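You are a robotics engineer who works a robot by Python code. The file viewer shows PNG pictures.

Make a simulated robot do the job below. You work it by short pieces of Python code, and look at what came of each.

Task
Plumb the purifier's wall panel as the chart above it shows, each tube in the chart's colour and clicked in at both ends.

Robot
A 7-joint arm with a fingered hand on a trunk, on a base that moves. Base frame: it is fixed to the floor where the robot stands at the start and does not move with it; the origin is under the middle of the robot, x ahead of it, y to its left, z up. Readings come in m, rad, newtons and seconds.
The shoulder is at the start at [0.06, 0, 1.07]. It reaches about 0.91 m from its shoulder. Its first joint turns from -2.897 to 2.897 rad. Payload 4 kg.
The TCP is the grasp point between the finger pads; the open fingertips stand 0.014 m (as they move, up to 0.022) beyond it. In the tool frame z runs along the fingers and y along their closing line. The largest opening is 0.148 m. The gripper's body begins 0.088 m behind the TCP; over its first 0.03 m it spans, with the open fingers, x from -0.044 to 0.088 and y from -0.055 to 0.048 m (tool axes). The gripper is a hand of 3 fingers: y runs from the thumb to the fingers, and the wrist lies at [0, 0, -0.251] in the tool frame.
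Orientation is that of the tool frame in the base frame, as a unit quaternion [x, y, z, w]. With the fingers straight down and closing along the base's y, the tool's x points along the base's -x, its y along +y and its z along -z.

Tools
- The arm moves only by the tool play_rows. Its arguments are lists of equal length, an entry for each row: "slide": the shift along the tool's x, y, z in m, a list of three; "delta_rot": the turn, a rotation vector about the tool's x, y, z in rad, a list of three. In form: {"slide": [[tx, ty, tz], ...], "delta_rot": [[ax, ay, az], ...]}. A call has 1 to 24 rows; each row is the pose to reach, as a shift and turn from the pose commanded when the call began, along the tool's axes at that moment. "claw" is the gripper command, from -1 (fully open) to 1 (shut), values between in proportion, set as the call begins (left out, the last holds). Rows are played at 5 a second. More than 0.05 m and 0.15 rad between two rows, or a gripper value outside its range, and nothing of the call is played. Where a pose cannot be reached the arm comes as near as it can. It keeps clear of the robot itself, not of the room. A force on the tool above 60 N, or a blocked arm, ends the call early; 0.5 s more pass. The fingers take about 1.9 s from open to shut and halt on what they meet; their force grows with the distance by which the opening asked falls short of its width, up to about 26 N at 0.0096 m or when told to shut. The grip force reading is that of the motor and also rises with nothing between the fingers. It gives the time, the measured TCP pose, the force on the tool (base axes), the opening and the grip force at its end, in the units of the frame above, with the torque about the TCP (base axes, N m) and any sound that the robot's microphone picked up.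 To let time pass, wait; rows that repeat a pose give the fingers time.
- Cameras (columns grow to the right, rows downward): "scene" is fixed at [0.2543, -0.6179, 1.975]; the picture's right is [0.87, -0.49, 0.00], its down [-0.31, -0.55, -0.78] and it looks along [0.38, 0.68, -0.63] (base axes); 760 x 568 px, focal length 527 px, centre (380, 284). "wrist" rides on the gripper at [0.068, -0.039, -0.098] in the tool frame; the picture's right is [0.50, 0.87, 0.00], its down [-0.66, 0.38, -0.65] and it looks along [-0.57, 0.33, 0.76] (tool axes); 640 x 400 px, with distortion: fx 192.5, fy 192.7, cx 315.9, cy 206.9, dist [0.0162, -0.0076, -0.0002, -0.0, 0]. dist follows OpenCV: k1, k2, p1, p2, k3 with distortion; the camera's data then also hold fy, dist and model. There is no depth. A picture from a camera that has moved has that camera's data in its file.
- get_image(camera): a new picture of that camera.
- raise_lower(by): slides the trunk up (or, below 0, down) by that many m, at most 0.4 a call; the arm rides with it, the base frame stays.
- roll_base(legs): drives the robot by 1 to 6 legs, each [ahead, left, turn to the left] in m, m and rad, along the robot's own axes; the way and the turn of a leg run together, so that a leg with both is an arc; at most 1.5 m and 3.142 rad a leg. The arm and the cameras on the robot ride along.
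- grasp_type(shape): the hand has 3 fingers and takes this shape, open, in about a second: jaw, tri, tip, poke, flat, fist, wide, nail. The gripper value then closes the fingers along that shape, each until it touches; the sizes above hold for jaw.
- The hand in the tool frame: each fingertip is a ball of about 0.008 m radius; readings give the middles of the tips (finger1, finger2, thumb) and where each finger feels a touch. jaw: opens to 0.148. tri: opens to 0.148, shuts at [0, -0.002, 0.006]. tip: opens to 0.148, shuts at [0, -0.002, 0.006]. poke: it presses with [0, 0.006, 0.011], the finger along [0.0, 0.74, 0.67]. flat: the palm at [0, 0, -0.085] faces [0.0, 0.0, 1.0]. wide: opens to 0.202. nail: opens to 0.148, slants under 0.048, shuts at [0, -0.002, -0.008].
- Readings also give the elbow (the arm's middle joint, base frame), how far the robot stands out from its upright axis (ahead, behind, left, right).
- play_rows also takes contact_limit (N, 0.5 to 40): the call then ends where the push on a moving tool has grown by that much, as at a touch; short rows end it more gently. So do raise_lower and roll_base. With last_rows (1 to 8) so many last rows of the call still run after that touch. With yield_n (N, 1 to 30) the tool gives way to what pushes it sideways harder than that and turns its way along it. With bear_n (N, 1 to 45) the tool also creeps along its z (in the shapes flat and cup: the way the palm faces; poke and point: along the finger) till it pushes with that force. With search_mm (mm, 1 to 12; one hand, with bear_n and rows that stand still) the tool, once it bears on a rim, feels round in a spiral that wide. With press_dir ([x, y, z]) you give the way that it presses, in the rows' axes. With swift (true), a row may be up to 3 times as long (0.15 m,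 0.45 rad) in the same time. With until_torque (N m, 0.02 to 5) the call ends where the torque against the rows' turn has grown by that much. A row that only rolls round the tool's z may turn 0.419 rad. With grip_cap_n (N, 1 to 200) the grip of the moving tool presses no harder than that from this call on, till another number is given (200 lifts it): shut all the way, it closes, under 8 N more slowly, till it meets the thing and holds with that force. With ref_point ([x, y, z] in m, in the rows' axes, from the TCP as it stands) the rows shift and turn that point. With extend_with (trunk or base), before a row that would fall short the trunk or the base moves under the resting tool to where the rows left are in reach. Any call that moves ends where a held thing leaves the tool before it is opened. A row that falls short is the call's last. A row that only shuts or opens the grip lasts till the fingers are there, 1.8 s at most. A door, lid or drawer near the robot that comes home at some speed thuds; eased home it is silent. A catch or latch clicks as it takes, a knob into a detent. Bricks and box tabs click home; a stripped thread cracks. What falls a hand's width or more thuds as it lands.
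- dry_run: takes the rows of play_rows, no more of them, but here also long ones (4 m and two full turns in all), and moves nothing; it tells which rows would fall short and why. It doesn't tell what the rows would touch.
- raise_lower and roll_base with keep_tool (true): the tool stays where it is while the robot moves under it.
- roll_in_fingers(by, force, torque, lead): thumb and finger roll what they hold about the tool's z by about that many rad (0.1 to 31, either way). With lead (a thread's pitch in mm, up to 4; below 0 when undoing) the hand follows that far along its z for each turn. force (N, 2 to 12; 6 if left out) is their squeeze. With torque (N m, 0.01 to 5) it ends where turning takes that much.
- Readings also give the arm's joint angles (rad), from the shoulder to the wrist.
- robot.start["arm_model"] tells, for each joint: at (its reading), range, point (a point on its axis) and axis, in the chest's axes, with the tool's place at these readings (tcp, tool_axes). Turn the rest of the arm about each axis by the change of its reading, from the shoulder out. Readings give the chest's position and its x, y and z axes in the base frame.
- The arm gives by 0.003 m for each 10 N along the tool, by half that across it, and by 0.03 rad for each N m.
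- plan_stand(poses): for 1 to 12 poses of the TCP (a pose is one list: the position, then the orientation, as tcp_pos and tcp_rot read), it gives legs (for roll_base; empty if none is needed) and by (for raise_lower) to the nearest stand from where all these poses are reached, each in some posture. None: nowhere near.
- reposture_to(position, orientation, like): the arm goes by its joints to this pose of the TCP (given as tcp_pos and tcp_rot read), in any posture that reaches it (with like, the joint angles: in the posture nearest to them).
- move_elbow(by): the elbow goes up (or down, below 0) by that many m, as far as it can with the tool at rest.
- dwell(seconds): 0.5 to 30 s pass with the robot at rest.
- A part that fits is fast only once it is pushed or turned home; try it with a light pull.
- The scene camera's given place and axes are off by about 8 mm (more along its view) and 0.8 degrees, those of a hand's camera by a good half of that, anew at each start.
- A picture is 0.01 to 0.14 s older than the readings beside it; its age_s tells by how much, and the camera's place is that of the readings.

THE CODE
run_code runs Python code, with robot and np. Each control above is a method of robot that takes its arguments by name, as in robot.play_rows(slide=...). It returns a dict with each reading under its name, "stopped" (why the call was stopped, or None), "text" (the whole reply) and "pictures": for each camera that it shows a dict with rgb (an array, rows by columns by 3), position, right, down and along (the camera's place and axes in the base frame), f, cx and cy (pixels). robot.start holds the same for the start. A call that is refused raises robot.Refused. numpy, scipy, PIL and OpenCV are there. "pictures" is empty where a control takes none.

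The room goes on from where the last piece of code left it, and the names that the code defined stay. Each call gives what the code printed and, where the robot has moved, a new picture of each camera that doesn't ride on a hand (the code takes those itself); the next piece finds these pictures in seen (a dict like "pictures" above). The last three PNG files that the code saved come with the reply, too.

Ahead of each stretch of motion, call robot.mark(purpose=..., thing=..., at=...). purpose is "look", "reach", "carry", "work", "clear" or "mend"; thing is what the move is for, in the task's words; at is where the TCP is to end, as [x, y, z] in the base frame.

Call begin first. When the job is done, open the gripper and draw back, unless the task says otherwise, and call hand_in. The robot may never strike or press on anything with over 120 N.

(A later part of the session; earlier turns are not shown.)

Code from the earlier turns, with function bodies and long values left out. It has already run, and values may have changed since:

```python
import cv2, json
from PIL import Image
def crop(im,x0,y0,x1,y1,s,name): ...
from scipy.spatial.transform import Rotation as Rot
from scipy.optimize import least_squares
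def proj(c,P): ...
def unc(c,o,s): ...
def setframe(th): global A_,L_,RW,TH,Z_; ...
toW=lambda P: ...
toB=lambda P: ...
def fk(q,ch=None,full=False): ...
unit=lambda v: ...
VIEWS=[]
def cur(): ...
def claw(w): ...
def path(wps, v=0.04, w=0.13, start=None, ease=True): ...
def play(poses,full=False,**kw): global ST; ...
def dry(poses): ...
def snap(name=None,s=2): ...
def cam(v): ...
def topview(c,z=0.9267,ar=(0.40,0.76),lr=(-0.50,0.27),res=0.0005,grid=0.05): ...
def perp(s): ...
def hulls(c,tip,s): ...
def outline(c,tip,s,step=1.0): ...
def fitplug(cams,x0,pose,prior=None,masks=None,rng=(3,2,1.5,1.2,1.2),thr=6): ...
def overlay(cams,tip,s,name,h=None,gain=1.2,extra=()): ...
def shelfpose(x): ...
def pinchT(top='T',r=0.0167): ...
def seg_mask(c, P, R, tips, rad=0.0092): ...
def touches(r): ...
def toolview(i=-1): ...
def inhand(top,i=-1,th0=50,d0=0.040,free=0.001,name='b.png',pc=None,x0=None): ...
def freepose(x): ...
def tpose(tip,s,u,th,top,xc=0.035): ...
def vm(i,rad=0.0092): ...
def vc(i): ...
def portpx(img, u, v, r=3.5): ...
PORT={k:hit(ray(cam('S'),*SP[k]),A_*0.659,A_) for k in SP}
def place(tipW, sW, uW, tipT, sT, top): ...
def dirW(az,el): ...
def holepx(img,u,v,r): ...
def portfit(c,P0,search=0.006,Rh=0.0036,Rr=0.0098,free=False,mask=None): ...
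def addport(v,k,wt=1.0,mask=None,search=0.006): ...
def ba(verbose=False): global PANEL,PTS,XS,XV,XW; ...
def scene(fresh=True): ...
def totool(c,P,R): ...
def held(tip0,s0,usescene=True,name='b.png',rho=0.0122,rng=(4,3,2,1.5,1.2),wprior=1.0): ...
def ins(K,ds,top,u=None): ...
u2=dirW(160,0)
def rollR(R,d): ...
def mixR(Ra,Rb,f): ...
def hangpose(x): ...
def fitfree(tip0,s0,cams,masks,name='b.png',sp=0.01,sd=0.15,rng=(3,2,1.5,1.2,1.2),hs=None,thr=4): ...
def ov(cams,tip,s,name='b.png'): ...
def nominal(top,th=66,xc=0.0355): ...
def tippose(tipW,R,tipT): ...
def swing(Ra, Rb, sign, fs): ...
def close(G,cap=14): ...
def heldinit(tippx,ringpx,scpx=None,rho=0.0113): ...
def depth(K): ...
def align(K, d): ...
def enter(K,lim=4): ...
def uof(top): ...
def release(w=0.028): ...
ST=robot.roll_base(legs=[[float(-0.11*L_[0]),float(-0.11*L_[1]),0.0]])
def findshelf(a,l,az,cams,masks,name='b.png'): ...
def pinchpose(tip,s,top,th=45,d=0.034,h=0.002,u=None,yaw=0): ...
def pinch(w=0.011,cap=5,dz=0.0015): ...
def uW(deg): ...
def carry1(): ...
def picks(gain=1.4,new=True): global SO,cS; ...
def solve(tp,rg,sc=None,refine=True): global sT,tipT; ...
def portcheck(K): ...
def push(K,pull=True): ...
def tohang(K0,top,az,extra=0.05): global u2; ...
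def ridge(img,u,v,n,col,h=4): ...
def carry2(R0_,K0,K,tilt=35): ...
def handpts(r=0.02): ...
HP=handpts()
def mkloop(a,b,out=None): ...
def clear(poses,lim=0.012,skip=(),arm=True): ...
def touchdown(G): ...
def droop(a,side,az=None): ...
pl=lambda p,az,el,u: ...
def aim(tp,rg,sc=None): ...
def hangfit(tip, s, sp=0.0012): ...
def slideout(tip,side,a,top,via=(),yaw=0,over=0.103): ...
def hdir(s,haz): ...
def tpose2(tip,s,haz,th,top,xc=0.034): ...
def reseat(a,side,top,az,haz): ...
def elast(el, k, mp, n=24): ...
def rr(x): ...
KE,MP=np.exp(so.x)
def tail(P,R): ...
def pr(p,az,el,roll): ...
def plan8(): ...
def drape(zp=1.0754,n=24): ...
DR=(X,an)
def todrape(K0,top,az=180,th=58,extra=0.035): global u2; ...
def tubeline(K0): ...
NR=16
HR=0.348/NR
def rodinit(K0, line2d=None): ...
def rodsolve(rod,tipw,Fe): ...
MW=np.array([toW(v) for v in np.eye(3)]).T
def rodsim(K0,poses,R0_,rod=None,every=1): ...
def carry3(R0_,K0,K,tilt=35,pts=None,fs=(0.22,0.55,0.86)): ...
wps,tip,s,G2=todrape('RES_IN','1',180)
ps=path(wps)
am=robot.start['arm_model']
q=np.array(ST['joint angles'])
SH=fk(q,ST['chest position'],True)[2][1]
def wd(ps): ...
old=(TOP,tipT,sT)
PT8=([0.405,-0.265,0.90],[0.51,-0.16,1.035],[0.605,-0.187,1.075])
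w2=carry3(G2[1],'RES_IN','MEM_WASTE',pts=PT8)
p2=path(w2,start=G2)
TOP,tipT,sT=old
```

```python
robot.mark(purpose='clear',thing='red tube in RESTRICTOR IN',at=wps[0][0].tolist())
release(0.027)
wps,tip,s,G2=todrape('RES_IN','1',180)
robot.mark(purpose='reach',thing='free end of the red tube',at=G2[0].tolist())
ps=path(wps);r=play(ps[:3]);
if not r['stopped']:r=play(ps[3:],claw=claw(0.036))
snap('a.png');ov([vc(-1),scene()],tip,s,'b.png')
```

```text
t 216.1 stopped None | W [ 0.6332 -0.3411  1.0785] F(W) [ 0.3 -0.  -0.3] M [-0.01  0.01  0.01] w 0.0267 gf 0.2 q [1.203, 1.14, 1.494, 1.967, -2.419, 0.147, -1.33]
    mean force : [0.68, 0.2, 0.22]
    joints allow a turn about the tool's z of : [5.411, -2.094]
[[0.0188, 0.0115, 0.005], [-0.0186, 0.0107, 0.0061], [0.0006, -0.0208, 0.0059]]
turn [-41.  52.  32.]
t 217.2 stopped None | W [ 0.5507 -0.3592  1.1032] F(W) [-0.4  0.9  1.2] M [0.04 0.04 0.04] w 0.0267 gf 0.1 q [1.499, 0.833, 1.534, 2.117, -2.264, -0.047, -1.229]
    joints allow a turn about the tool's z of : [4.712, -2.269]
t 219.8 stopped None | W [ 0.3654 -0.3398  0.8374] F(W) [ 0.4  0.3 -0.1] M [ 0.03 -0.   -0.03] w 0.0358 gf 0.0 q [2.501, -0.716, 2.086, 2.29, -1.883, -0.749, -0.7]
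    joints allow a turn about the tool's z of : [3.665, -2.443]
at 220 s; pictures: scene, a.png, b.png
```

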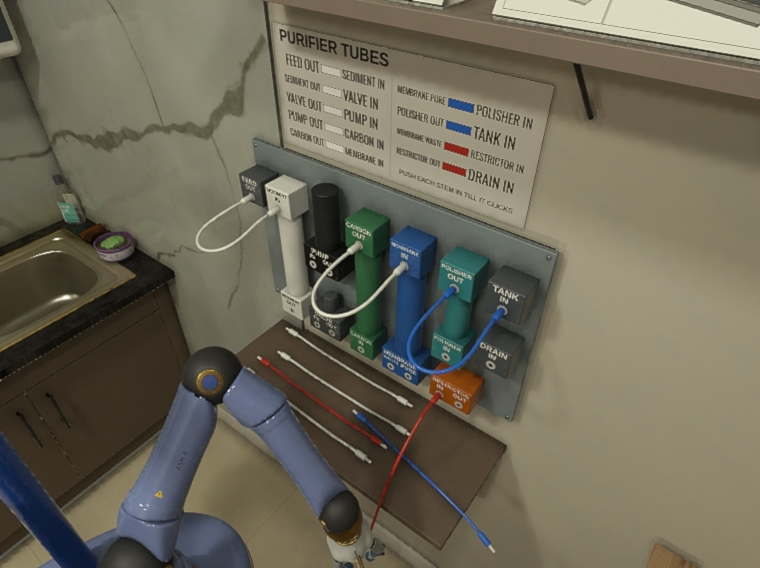

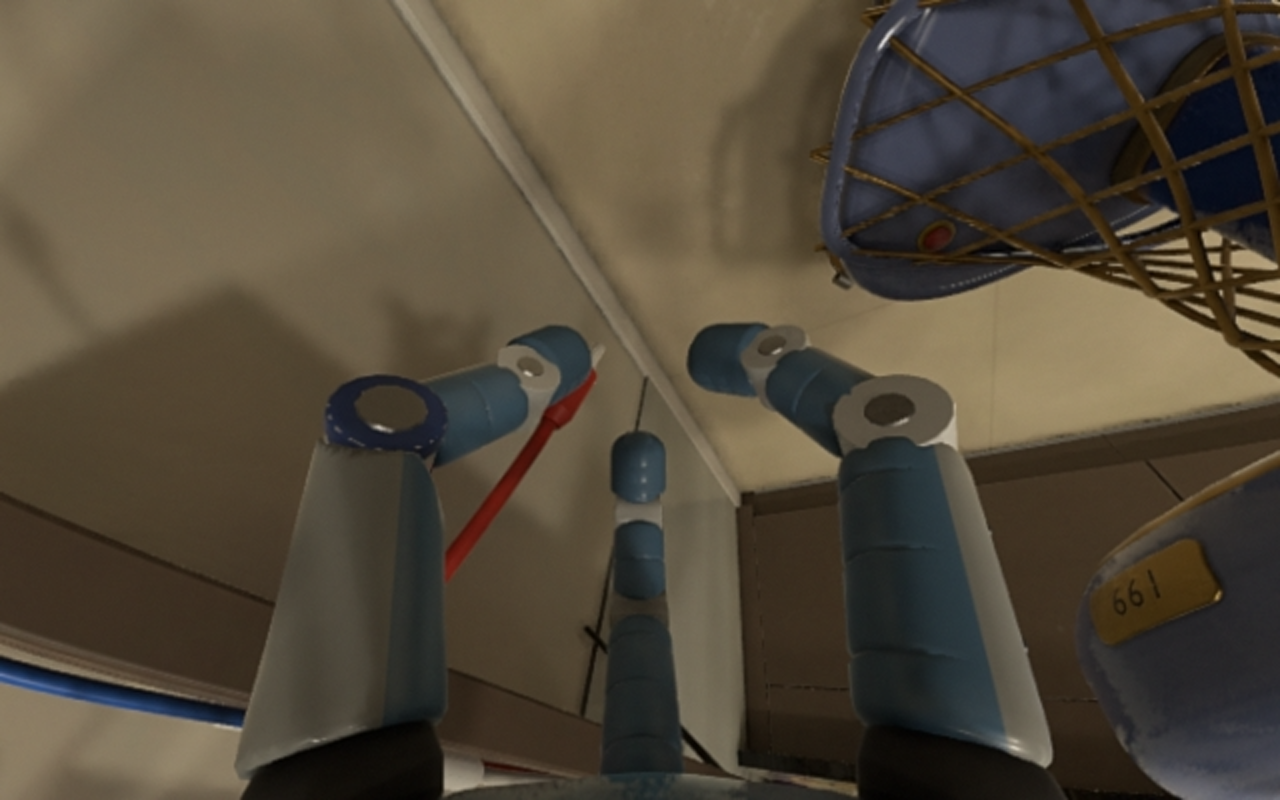

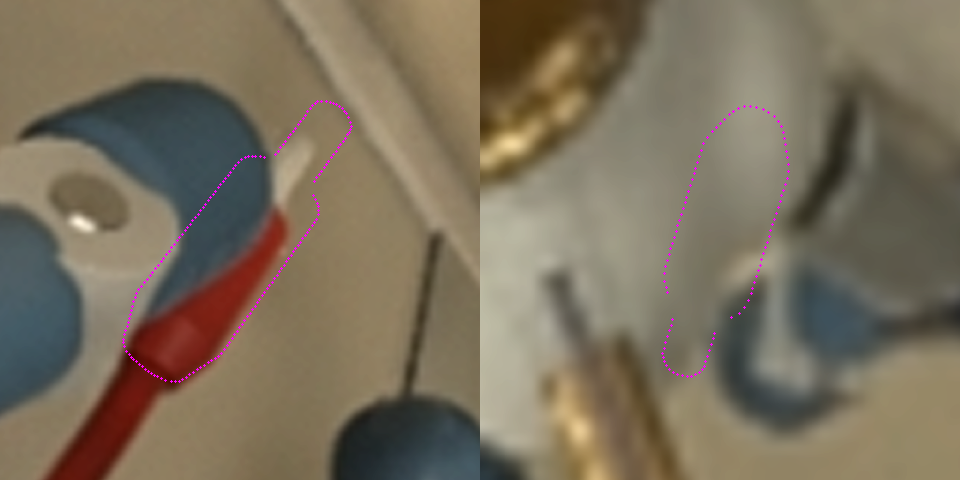

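```python
cS=scene();c=vc(-1)
a=cv2.resize(np.clip(c['rgb'][160:300,210:320]*1.5,0,255).astype(np.uint8),None,fx=7,fy=7,interpolation=cv2.INTER_CUBIC)
b=cv2.resize(np.clip(cS['rgb'][390:530,350:460]*1.2,0,255).astype(np.uint8),None,fx=7,fy=7,interpolation=cv2.INTER_CUBIC)
for q in proj(cS,toB(tubeline('RES_IN'))):cv2.circle(b,(int((q[0]-350+.5)*7),int((q[1]-390+.5)*7)),2,(0,255,255),-1)
for q in proj(c,toB(tubeline('RES_IN'))):cv2.circle(a,(int((q[0]-210+.5)*7),int((q[1]-160+.5)*7)),2,(0,255,255),-1)
Image.fromarray(np.hstack([a,b])).save('a.png');print(toW(c['position']))
```

```text
[ 0.3118 -0.4076  0.9221]
at 220 s; pictures: a.png
```

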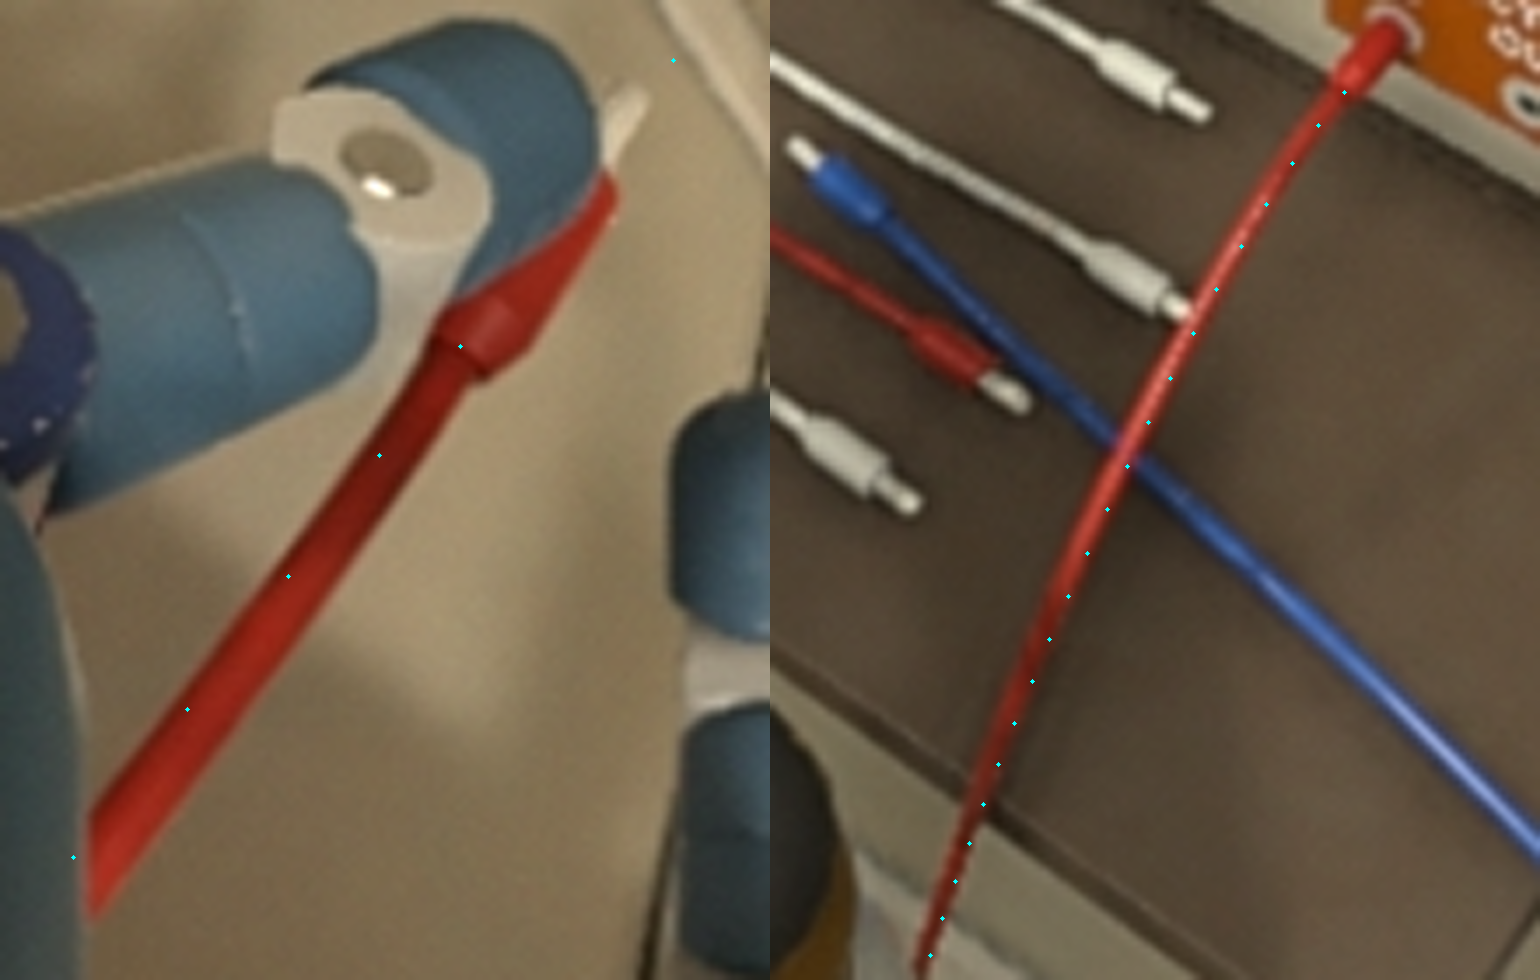

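```python
def pickfit(c,tp,rg,tip0,s0,sl=0.002,sd=0.08):
    e1,e2=perp(s0);r0=tip0-0.046*s0
    def pose(x):
        s=unit(s0+x[3]*e1+x[4]*e2);return r0+toB(x[:3])+0.046*s,s
    def res(x):
        t,s=pose(x);return np.r_[(proj(c,t-0.0007*s)[0]-tp)/0.6,(proj(c,t-0.046*s)[0]-rg)/0.6,x[:3]/[0.01,sl,0.005],x[3:]/sd]
    so=least_squares(res,np.zeros(5),x_scale=[.001]*3+[.03]*2);print(so.fun.round(1));t,s=pose(so.x);print(toW(t),toW(s));return t,s
t1,s1=pickfit(c,unc((630,102),(210,160),7),unc((458,355),(210,160),7),tip+L_*0.002,s)
t2,s2=fitfree(t1,s1,[c],[vm(-1)],sp=0.0015,sd=0.04,rng=(2,1.5,1.2,1.2))
```

```text
[ 0.3 -0.3 -0.3  0.2  0.4  0.4 -0.5  2.   0.3]
[ 0.3947 -0.3353  0.7819] [-0.2425  0.0473 -0.969 ]
fit n [66] rms 0.31 sd [0.0005 0.0011 0.0016 0.0081 0.0343]
tip W [ 0.397  -0.3346  0.7786] dir W [-0.2967 -0.0174 -0.9548]
at 220 s; pictures: b.png
```

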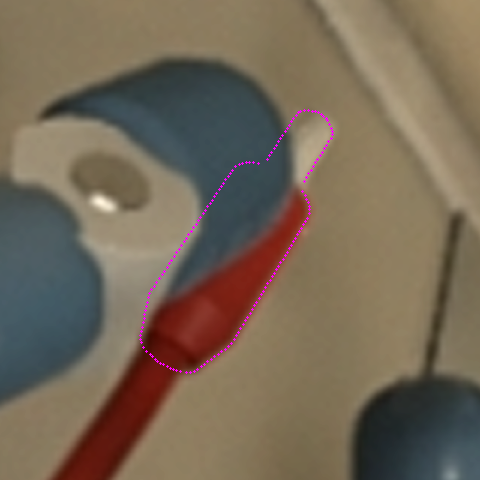

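```python
tip,s=(t1+t2)/2,unit(s1+s2);TOP='1';K0,K='RES_IN','MEM_WASTE'
G=tpose(tip,s,u2,60,TOP,0.034);ps=path([G],v=0.012,w=0.07);clear(ps,lim=0.02)
robot.mark(purpose='reach',thing='free end of the red tube',at=G[0].tolist())
r=play(ps);snap('a.png')
tip,s=fitfree(tip,s,[vc(-2),vc(-1)],[vm(-2),vm(-1)],sp=0.002,sd=0.05,rng=(5,3,2,1.5,1.2))
G=tpose(tip,s,u2,60,TOP,0.034);print('corr',toW(G[0]-cur()[0]))
```

```text
all clear
t 221.2 stopped None | W [ 0.4024 -0.3361  0.8187] F(W) [ 0.3 -0.3 -0.5] M [ 0.03 -0.    0.  ] w 0.0358 gf 0.0 q [2.491, -0.846, 2.091, 2.239, -1.66, -0.848, -0.789]
    joints allow a turn about the tool's z of : [3.665, -2.269]
fit n [63, 121] rms 0.47 sd [0.0001 0.0003 0.0004 0.0029 0.0095]
tip W [ 0.3963 -0.3347  0.7841] dir W [-0.1593  0.0976 -0.9824]
corr [-0.0028 -0.0025  0.0044]
at 221 s; pictures: scene, a.png, b.png
```

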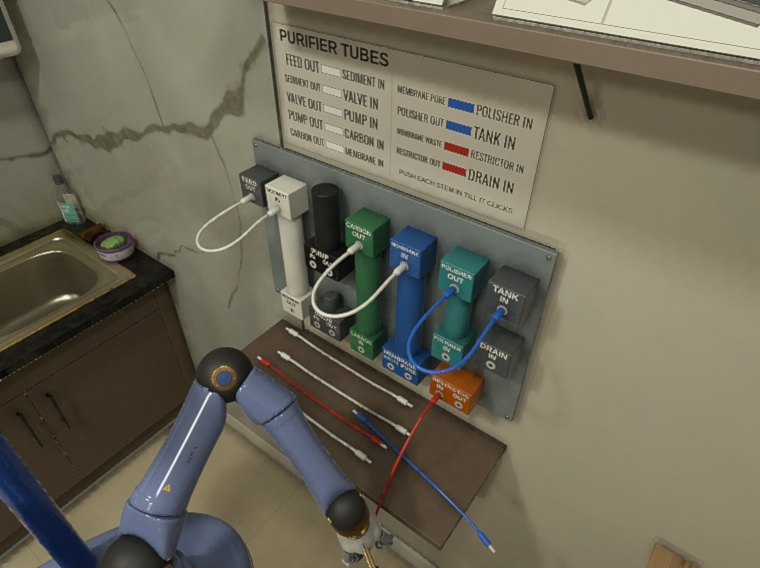

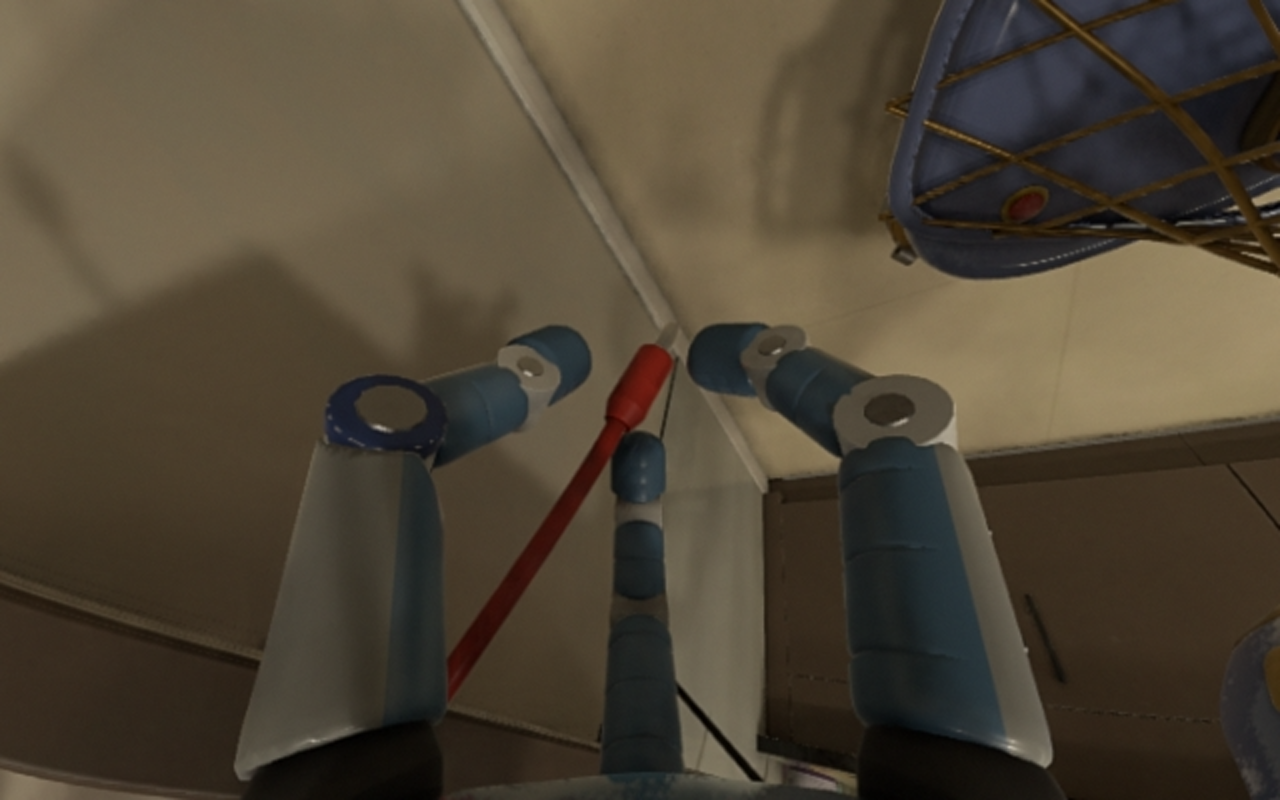

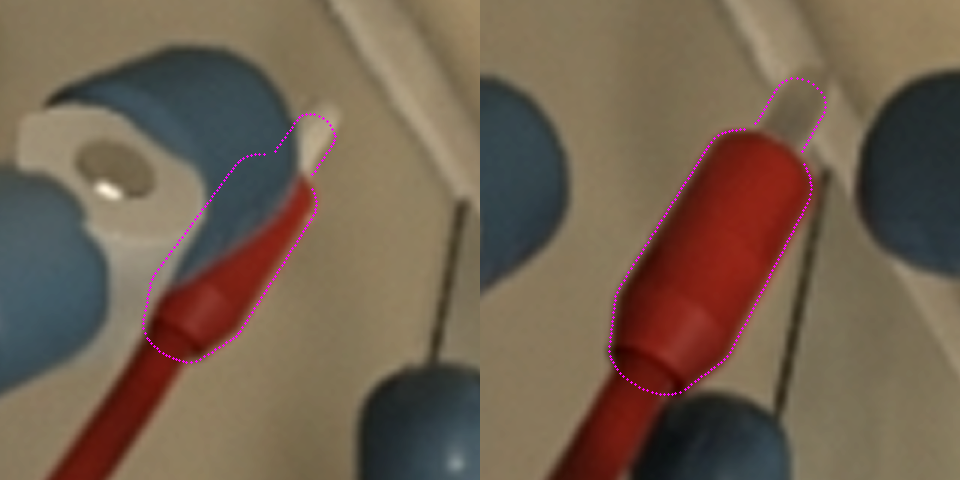

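```python
ring=tip-0.046*s;s=unit(toB([-0.25,0.035,-0.967]));tip=ring+0.046*s
G=tpose(tip,s,u2,60,TOP,0.034);print('corr',toW(G[0]-cur()[0]))
def close(G,cap=14):
    P,R=cur()
    r=play([(P+(G[0]-P)*f,mixR(R,G[1],f)) for f in(0.6,1,1,1,1,1)],claw=1.0,grip_cap_n=cap)
    T=np.array(ST['fingertips']);print('tips',T.tolist());snap()
    sides=[np.linalg.norm(T[i]-T[(i+1)%3]) for i in range(3)];print('sides',np.round(sides,4))
    return min(sides)>0.017 and max(sides)<0.028 and ST['grasp_force']>0.55*cap
ok=close(G);print(ok);crop(VIEWS[-1]['rgb'],0,0,640,400,2,'a.png')
tipT,sT=nominal('1',72,0.0345)
PT8=([0.40,-0.25,0.895],[0.51,-0.16,1.035],[0.605,-0.187,1.075])
w2=carry3(cur()[1],K0,K,pts=PT8,fs=(0.25,0.57,0.86));p2=path(w2);wd(p2)
Xs=rodsim(K0,p2,cur()[1],every=3);clear(p2);r=dry(p2)
```

```text
corr [-0.0034 -0.0029  0.0047]
t 222.8 stopped None | W [ 0.3997 -0.3397  0.8236] F(W) [-0.3  0.1 -0.2] M [-0.02 -0.02 -0.03] w 0.0104 gf 8.0 q [2.519, -0.831, 2.089, 2.248, -1.649, -0.871, -0.827]
    mean force : [-0.27, -0.06, -0.24]
    touch : [[0.0009, 0.0012, 0.0099], [-0.0102, 0.0009, 0.0057], [-0.0031, -0.0078, 0.0057]]
    joints allow a turn about the tool's z of : [3.84, -2.269]
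tips [[0.0075, 0.0042, 0.0056], [-0.0143, 0.009, 0.006], [0.0002, -0.0155, 0.0057]]
sides [0.0223 0.0285 0.021 ]
False
turn [-43. -67. 132.]
wrist-shoulder min 0.283 max 0.346
0 [ 0.398 -0.329  0.795] hand gap 0.015 p low over shelf 0.038 F/w 0.14 bend 11 twist 1 a min 0.399
3 [ 0.396 -0.278  0.858] hand gap 0.009 p low over shelf 0.122 F/w 0.39 bend 8 twist 0 a min 0.390
6 [ 0.409 -0.229  0.923] hand gap 0.015 p low over shelf 0.148 F/w 0.41 bend 10 twist -15 a min 0.387
9 [ 0.462 -0.178  0.995] hand gap 0.016 p low over shelf 0.156 F/w 0.42 bend 13 twist -49 a min 0.411
12 [ 0.519 -0.161  1.04 ] hand gap 0.015 p low over shelf 0.140 F/w 0.40 bend 14 twist -67 a min 0.432
15 [ 0.567 -0.172  1.064] hand gap 0.014 p low over shelf 0.144 F/w 0.40 bend 16 twist -67 a min 0.447
18 [ 0.611 -0.19   1.076] hand gap 0.012 p low over shelf 0.133 F/w 0.39 bend 17 twist -56 a min 0.463
21 [ 0.642 -0.209  1.075] hand gap 0.011 p low over shelf 0.124 F/w 0.38 bend 17 twist -38 a min 0.477
  all clear
22 rows; dry: every row is in reach
fingertips at the last pose, as now bent (base frame): [[0.64, 0.051, 1.08], [0.644, 0.033, 1.078], [0.637, 0.052, 1.065]]
at 223 s; pictures: scene, a.png
```

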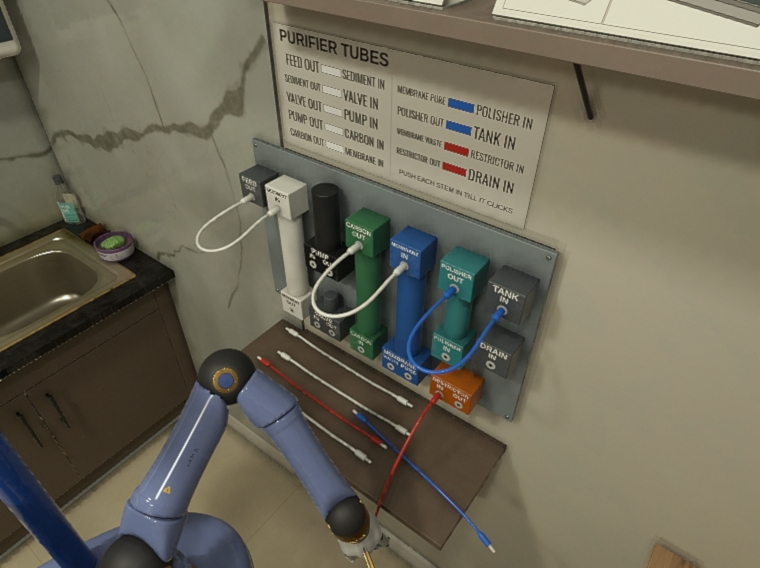

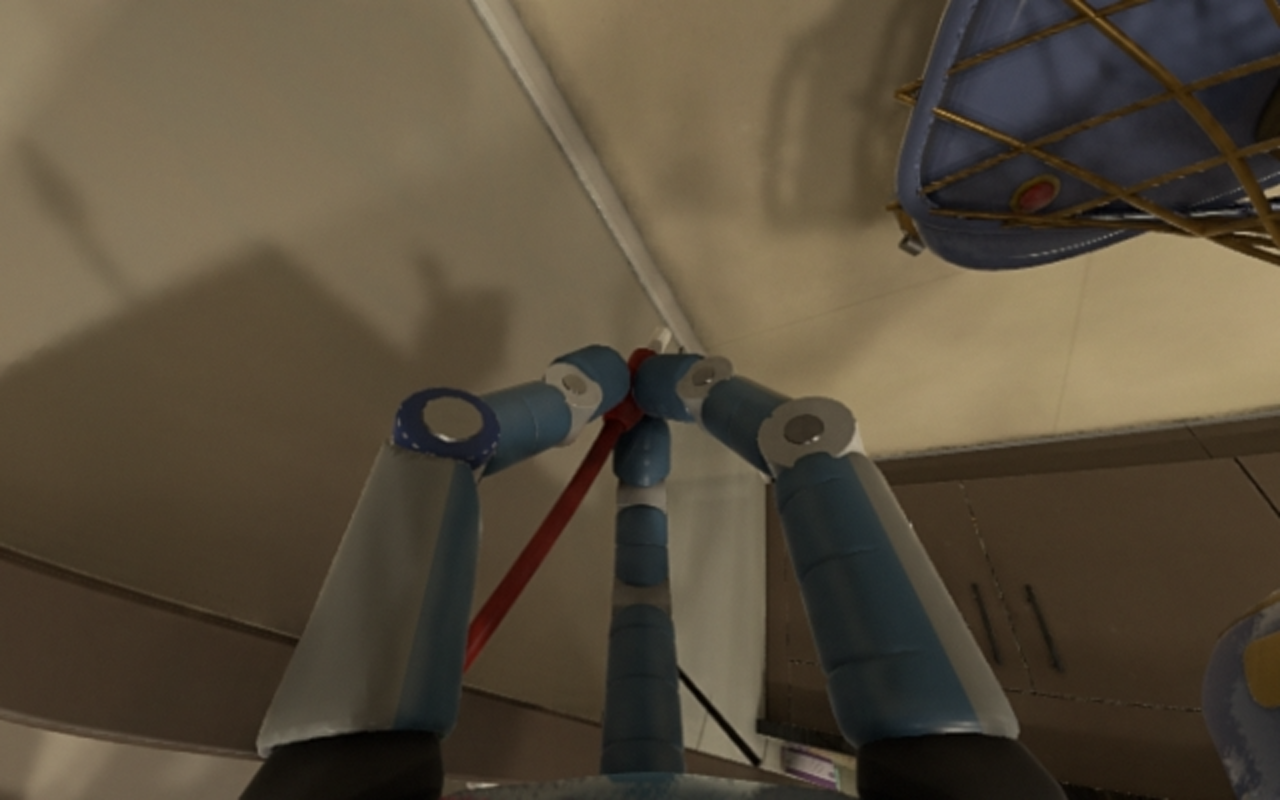

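```python
r=robot.get_image(camera='wrist');print(r['text'][:900]);print(r.keys())
crop(r['pictures']['wrist']['rgb'],270,140,370,240,9,'a.png')
```

```text
taken
dict_keys(['stopped', 'text', 'taken', 'pictures'])
at 223 s; pictures: a.png
```

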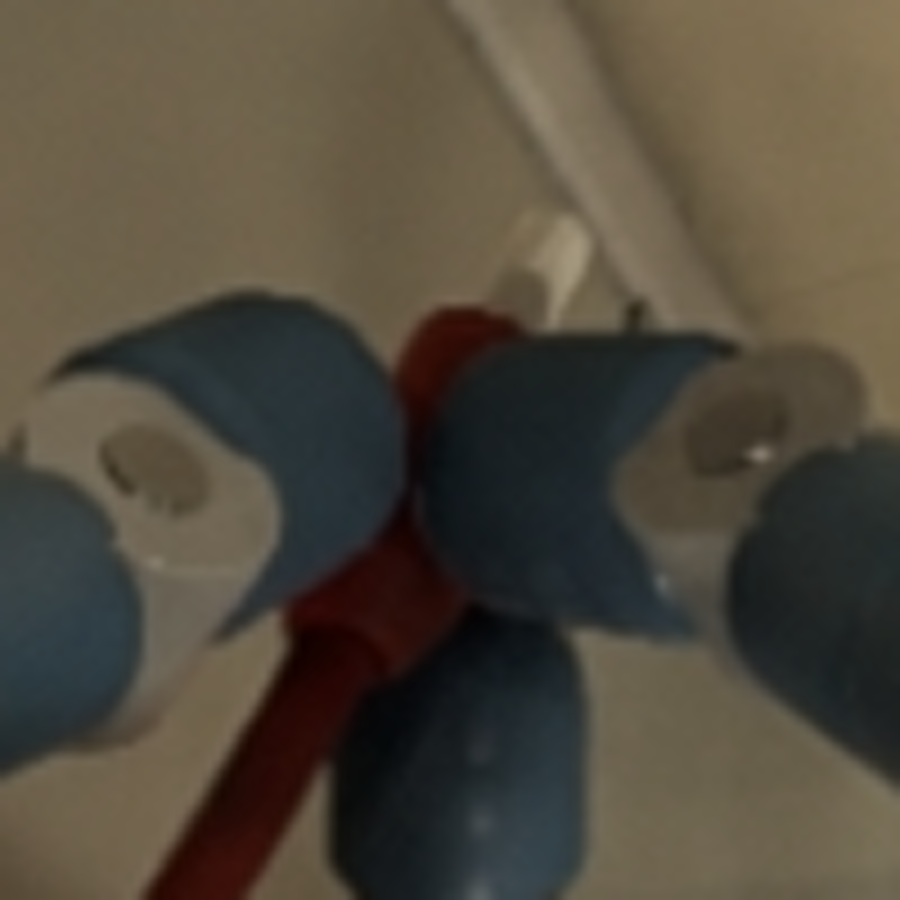

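```python
P,R=cur();G=(P+R@np.array([-0.0056,-0.0024,0.002]),R);print(toW(G[0]-P))
robot.mark(purpose='mend',thing='free end of the red tube',at=G[0].tolist())
r=play([(P,R),(P+(G[0]-P)*0.4,R),G],claw=claw(0.027));snap('a.png')
t_,s_=fitfree(G[0]+R@np.array([0,0,0.006])+0.034*s,s,[vc(-1)],[vm(-1)],sp=0.001,sd=0.04,rng=(4,3,2,1.5,1.2))
print('corr',toW(tpose(t_,s_,u2,60,TOP,0.034)[0]-cur()[0]))
```

```text
[ 0.0064  0.0007 -0.0003]
t 224.7 stopped None | W [ 0.4072 -0.3373  0.8229] F(W) [ 0.2  0.1 -0.4] M [-0.02 -0.01  0.02] w 0.0282 gf 0.1 q [2.513, -0.838, 2.094, 2.231, -1.655, -0.871, -0.803]
    joints allow a turn about the tool's z of : [3.665, -2.269]
fit n [98] rms 0.26 sd [0.0002 0.0003 0.0005 0.0031 0.0125]
tip W [ 0.3979 -0.3349  0.783 ] dir W [-0.242   0.0398 -0.9695]
corr [-0.0027  0.0008 -0.0012]
at 225 s; pictures: scene, a.png, b.png
```

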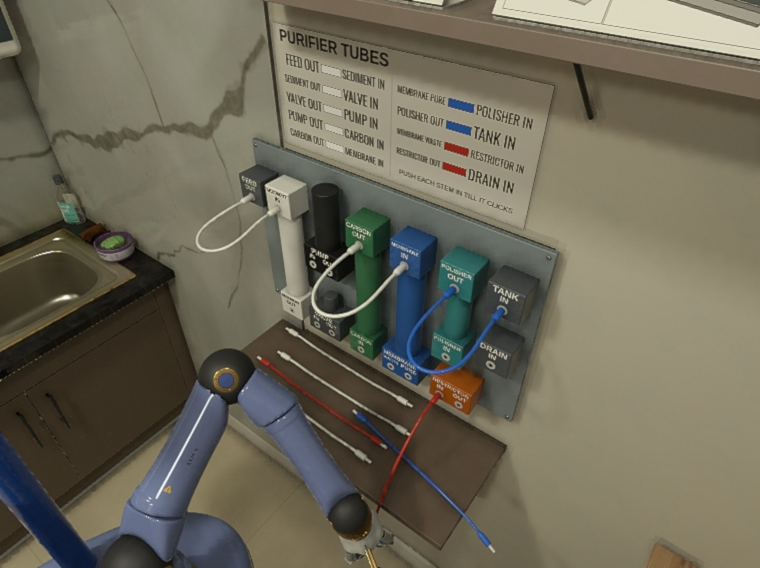

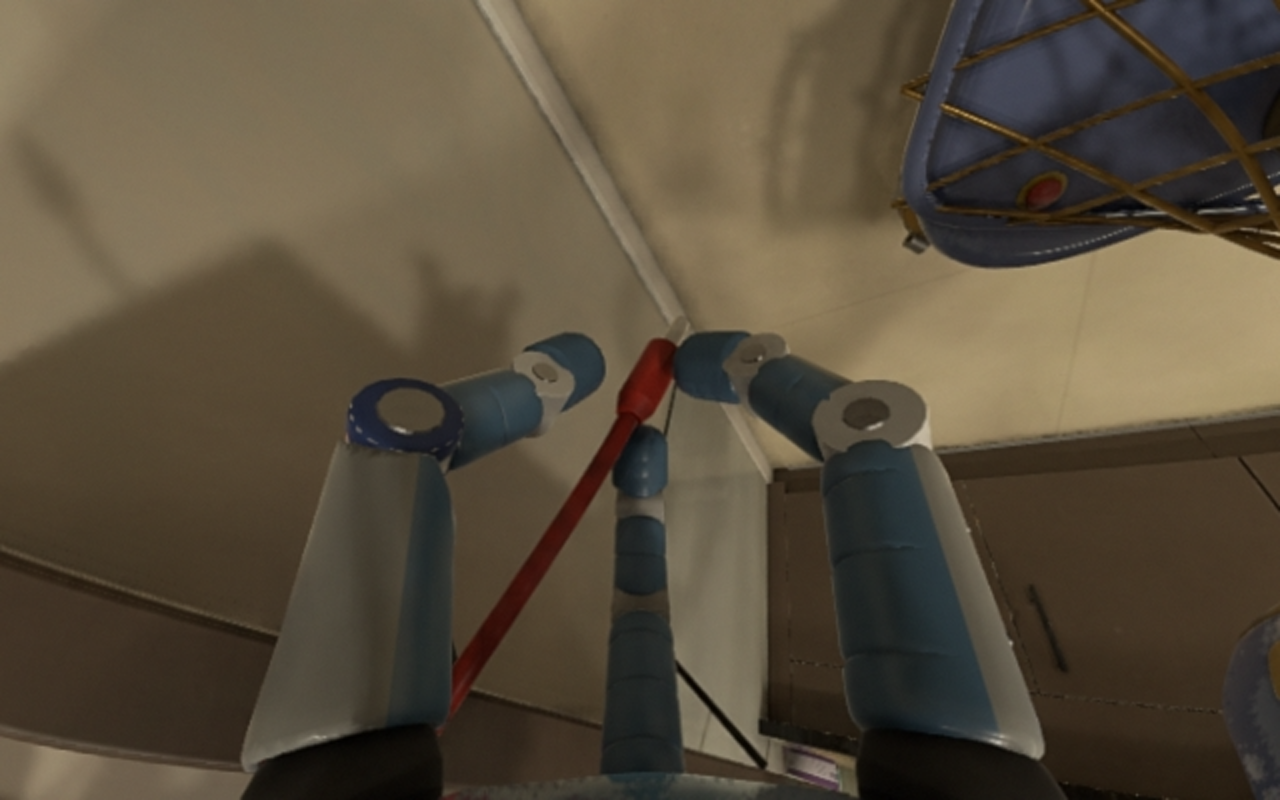

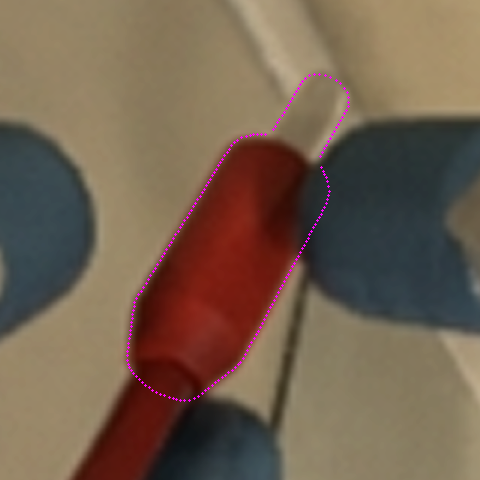

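```python
P,R=cur();G=(P+toB([-0.001,0.0005,-0.001]),R)
ok=close(G);print(ok)
if ok:
    w2=carry3(cur()[1],K0,K,pts=PT8,fs=(0.25,0.57,0.86));p2=path(w2);wd(p2)
    robot.mark(purpose='carry',thing='red tube to MEMBRANE WASTE',at=w2[-1][0].tolist())
    r=play(p2);snap('a.png');picks(new=False)
else: crop(VIEWS[-1]['rgb'],0,0,640,400,2,'a.png')
```

```text
t 227.2 stopped None | W [ 0.405  -0.3369  0.8226] F(W) [-0.4  0.7  0. ] M [-0.01  0.03  0.02] w 0.0118 gf 14.4 q [2.513, -0.838, 2.094, 2.234, -1.651, -0.871, -0.808]
    mean force : [-0.16, 0.04, 0.15]
    touch : [[0.005, 0.0048, 0.0076], [-0.007, 0.0044, 0.0037], [-0.0018, -0.0055, 0.0031]]
    joints allow a turn about the tool's z of : [3.665, -2.269]
tips [[0.0098, 0.0058, 0.0048], [-0.0114, 0.0065, 0.0048], [0.0002, -0.0112, 0.0047]]
sides [0.0212 0.0212 0.0195]
True
turn [-44. -67. 132.]
wrist-shoulder min 0.283 max 0.347
t 232.9 stopped None | W [ 0.6023 -0.2077  1.0777] F(W) [ 0.1 -0.4  0.4] M [-0.01  0.01 -0.03] w 0.0118 gf 14.2 q [1.754, -0.51, 1.887, 2.367, -0.229, -0.777, 1.037]
    touch : [[0.0044, 0.0029, 0.0062], [-0.0078, 0.0037, 0.004], [-0.0016, -0.0056, 0.0045]]
    joints allow a turn about the tool's z of : [2.443, -5.061]
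at 233 s; pictures: scene, a.png, p.png
```

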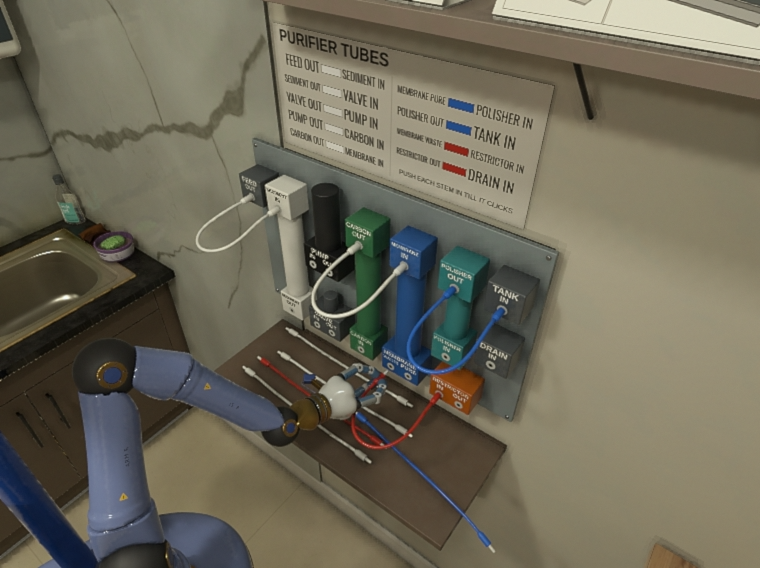

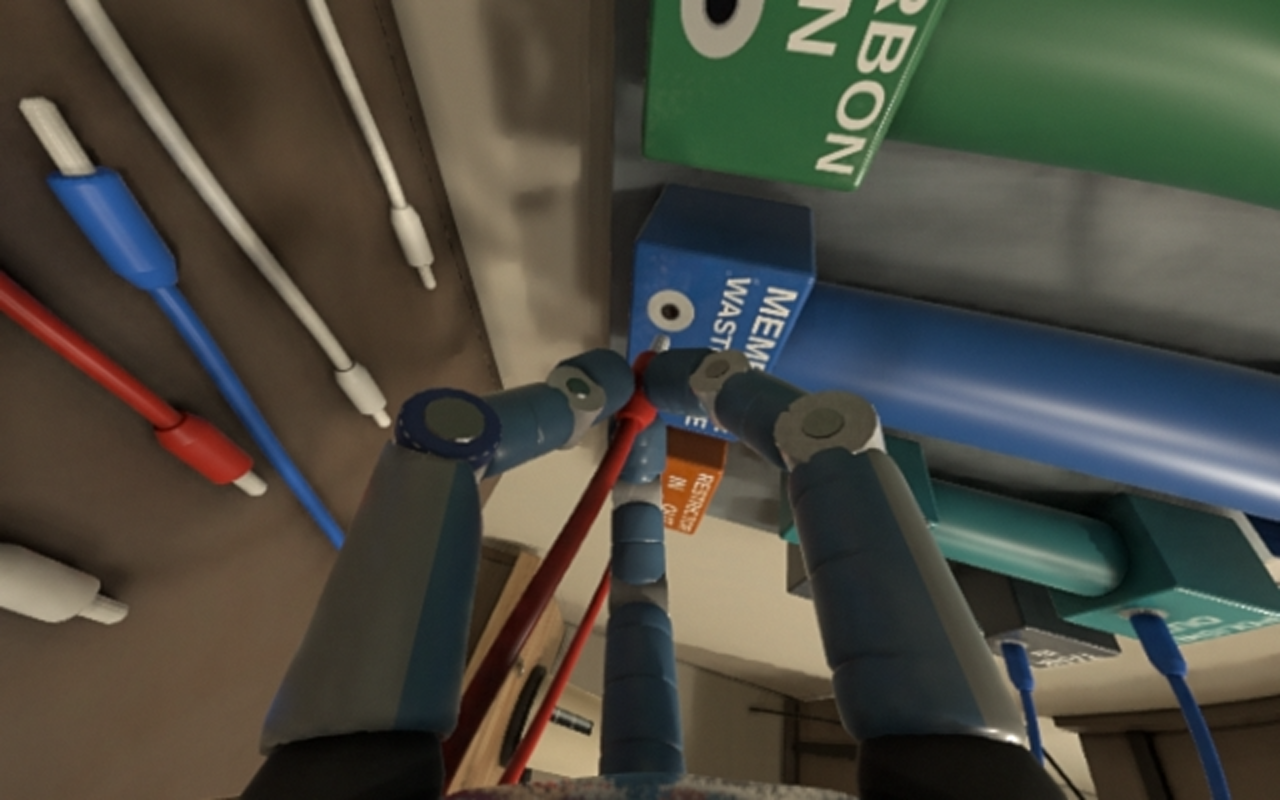

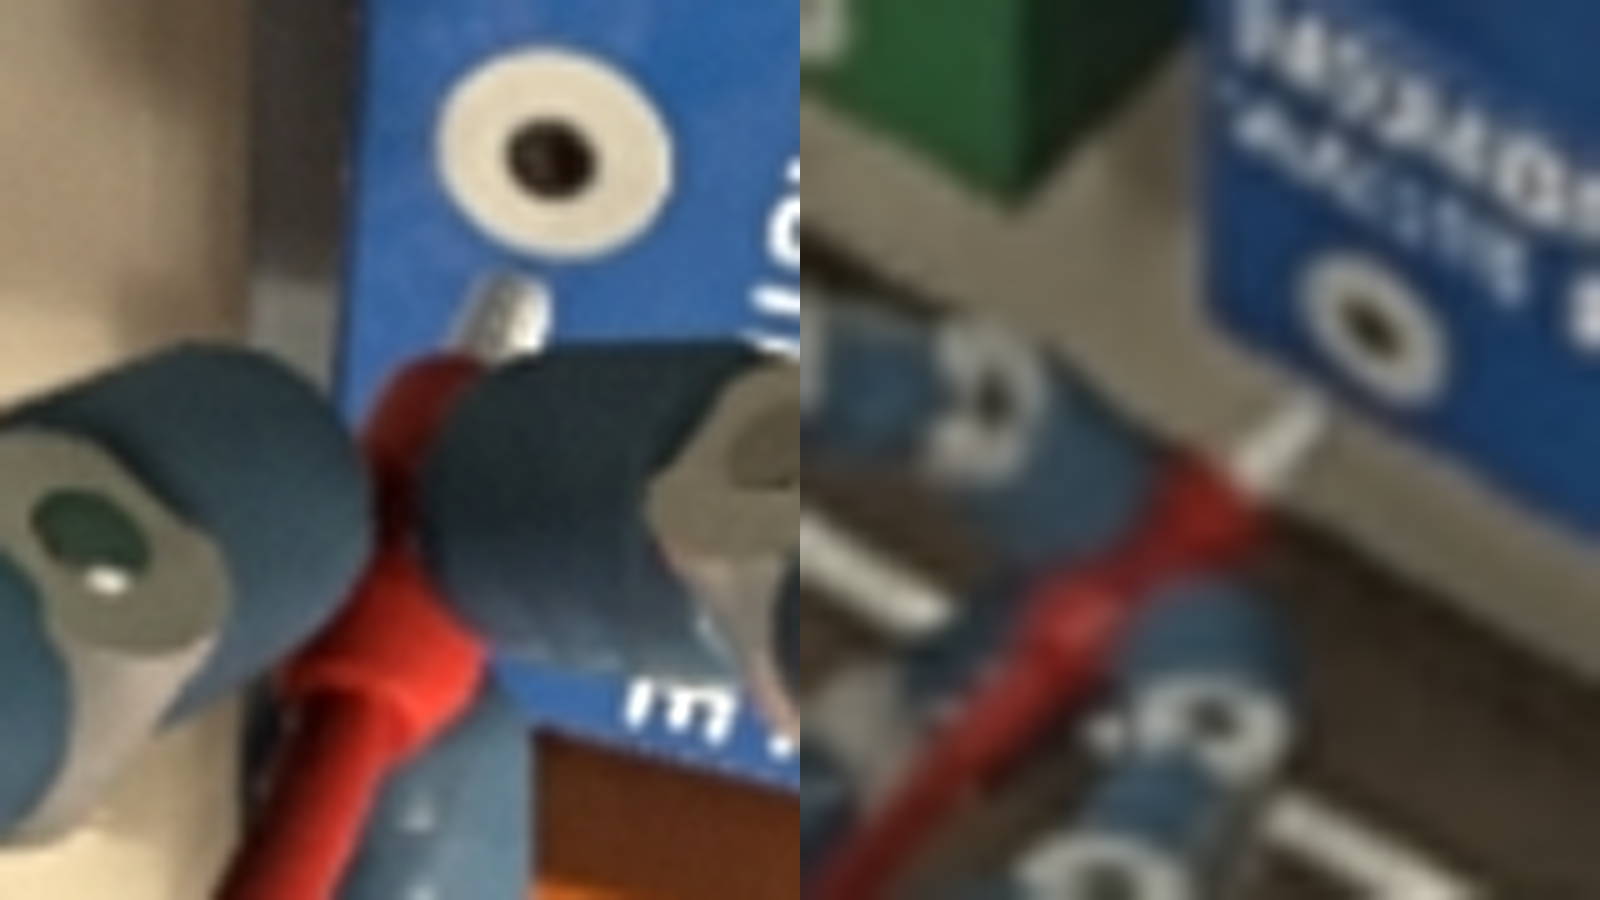

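```python
solve((512,303),(345,728),(1308,412));e=portcheck(K);print(tipT,sT)
```

```text
[-0.4 -0.1  0.5  0.4 -0.  -0.1 -0.5 -0.2  0.2  0.3]
init [0.0062 0.0075 0.039 ] [0.2294 0.1914 0.9543]
fit n [63] rms 0.35 sd [0.0002 0.0001 0.0003 0.0074 0.0037]
tipT [0.0059 0.0078 0.0392] sT [0.2174 0.1895 0.9575] theta 73.2 d [0.0113 0.0116 0.0122] ax [-0.0339 -0.0367 -0.0379]
  tip W [ 0.6424 -0.2125  1.0771] dir W [ 0.9986 -0.052   0.0122]
off [-0.0139 -0.0032  0.0016] dir [ 0.9988 -0.0469  0.0158]
port seen off map [0.     0.0004 0.0012] 0.05
[0.0061 0.0076 0.0391] [0.2234 0.1905 0.9559]
at 233 s; pictures: c.png, b.png
```

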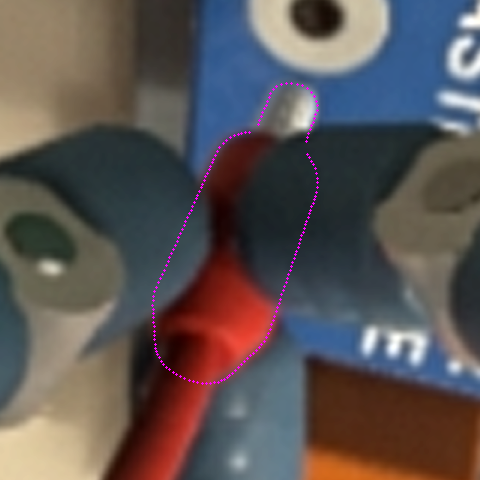

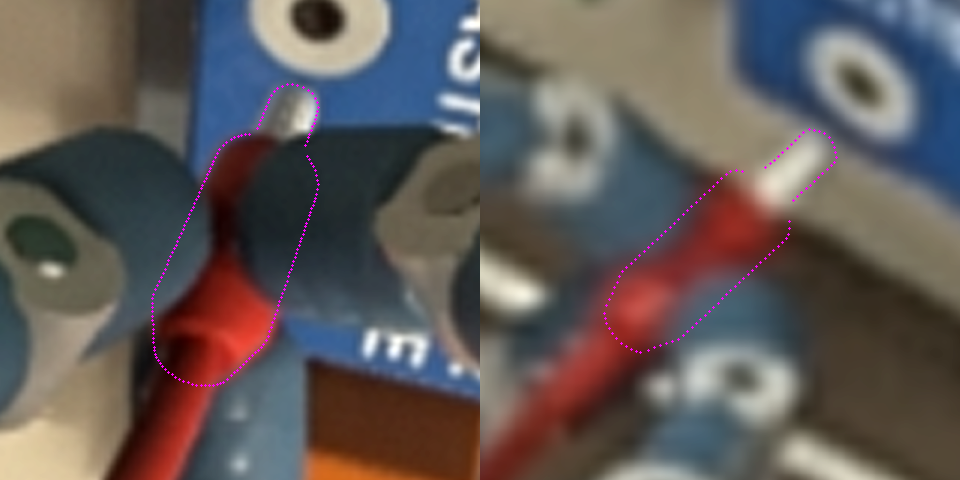

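```python
def seat(e):
    if np.abs(e).max()<0.003:PORT[K]=PORT[K]+toB(e)*0.6
    r=enter(K);sn=False
    if depth(K)[0]>0.003 and not r['stopped']: sn=push(K)
    snap('a.png');return sn
sn=seat(e)
```

```text
t 235.1 stopped None | W [ 0.6204 -0.2061  1.0772] F(W) [-1.5 -0.1  0.6] M [ 0.02 -0.04 -0.04] w 0.0118 gf 14.0 q [1.834, -0.513, 1.944, 2.3, -0.319, -0.761, 1.08]
    touch : [[0.0036, 0.0037, 0.0064], [-0.0077, 0.0039, 0.0047], [-0.0025, -0.0066, 0.004]]
    joints allow a turn about the tool's z of : [2.269, -5.061]
depth [ 0.0043 -0.     -0.0004]
t 236.6 stopped None | W [ 0.6339 -0.2064  1.0773] F(W) [-16.4  -1.7  -0.8] M [-0.01  0.04 -0.02] w 0.0122 gf 13.9 q [1.873, -0.543, 1.977, 2.248, -0.326, -0.738, 1.112]
    touch : [[0.0041, 0.0024, 0.006], [-0.0079, 0.0032, 0.0044], [-0.0014, -0.0061, 0.0038]]
    joints allow a turn about the tool's z of : [2.269, -5.061]
    heard : snap
depth [ 0.0178 -0.0004 -0.0004]
SNAP
t 237.7 stopped None | W [ 0.6302 -0.2049  1.0759] F(W) [10.9 -2.2 -0.3] M [ 0.01 -0.01  0.01] w 0.0106 gf 14.0 q [1.861, -0.532, 1.965, 2.271, -0.323, -0.759, 1.1]
    touch : [[0.0045, 0.0036, 0.0062], [-0.0069, 0.005, 0.0051], [-0.0021, -0.0053, 0.0032]]
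    joints allow a turn about the tool's z of : [2.269, -5.061]
pull depth [ 0.0141  0.0012 -0.0016]
at 238 s; pictures: scene, a.png
```

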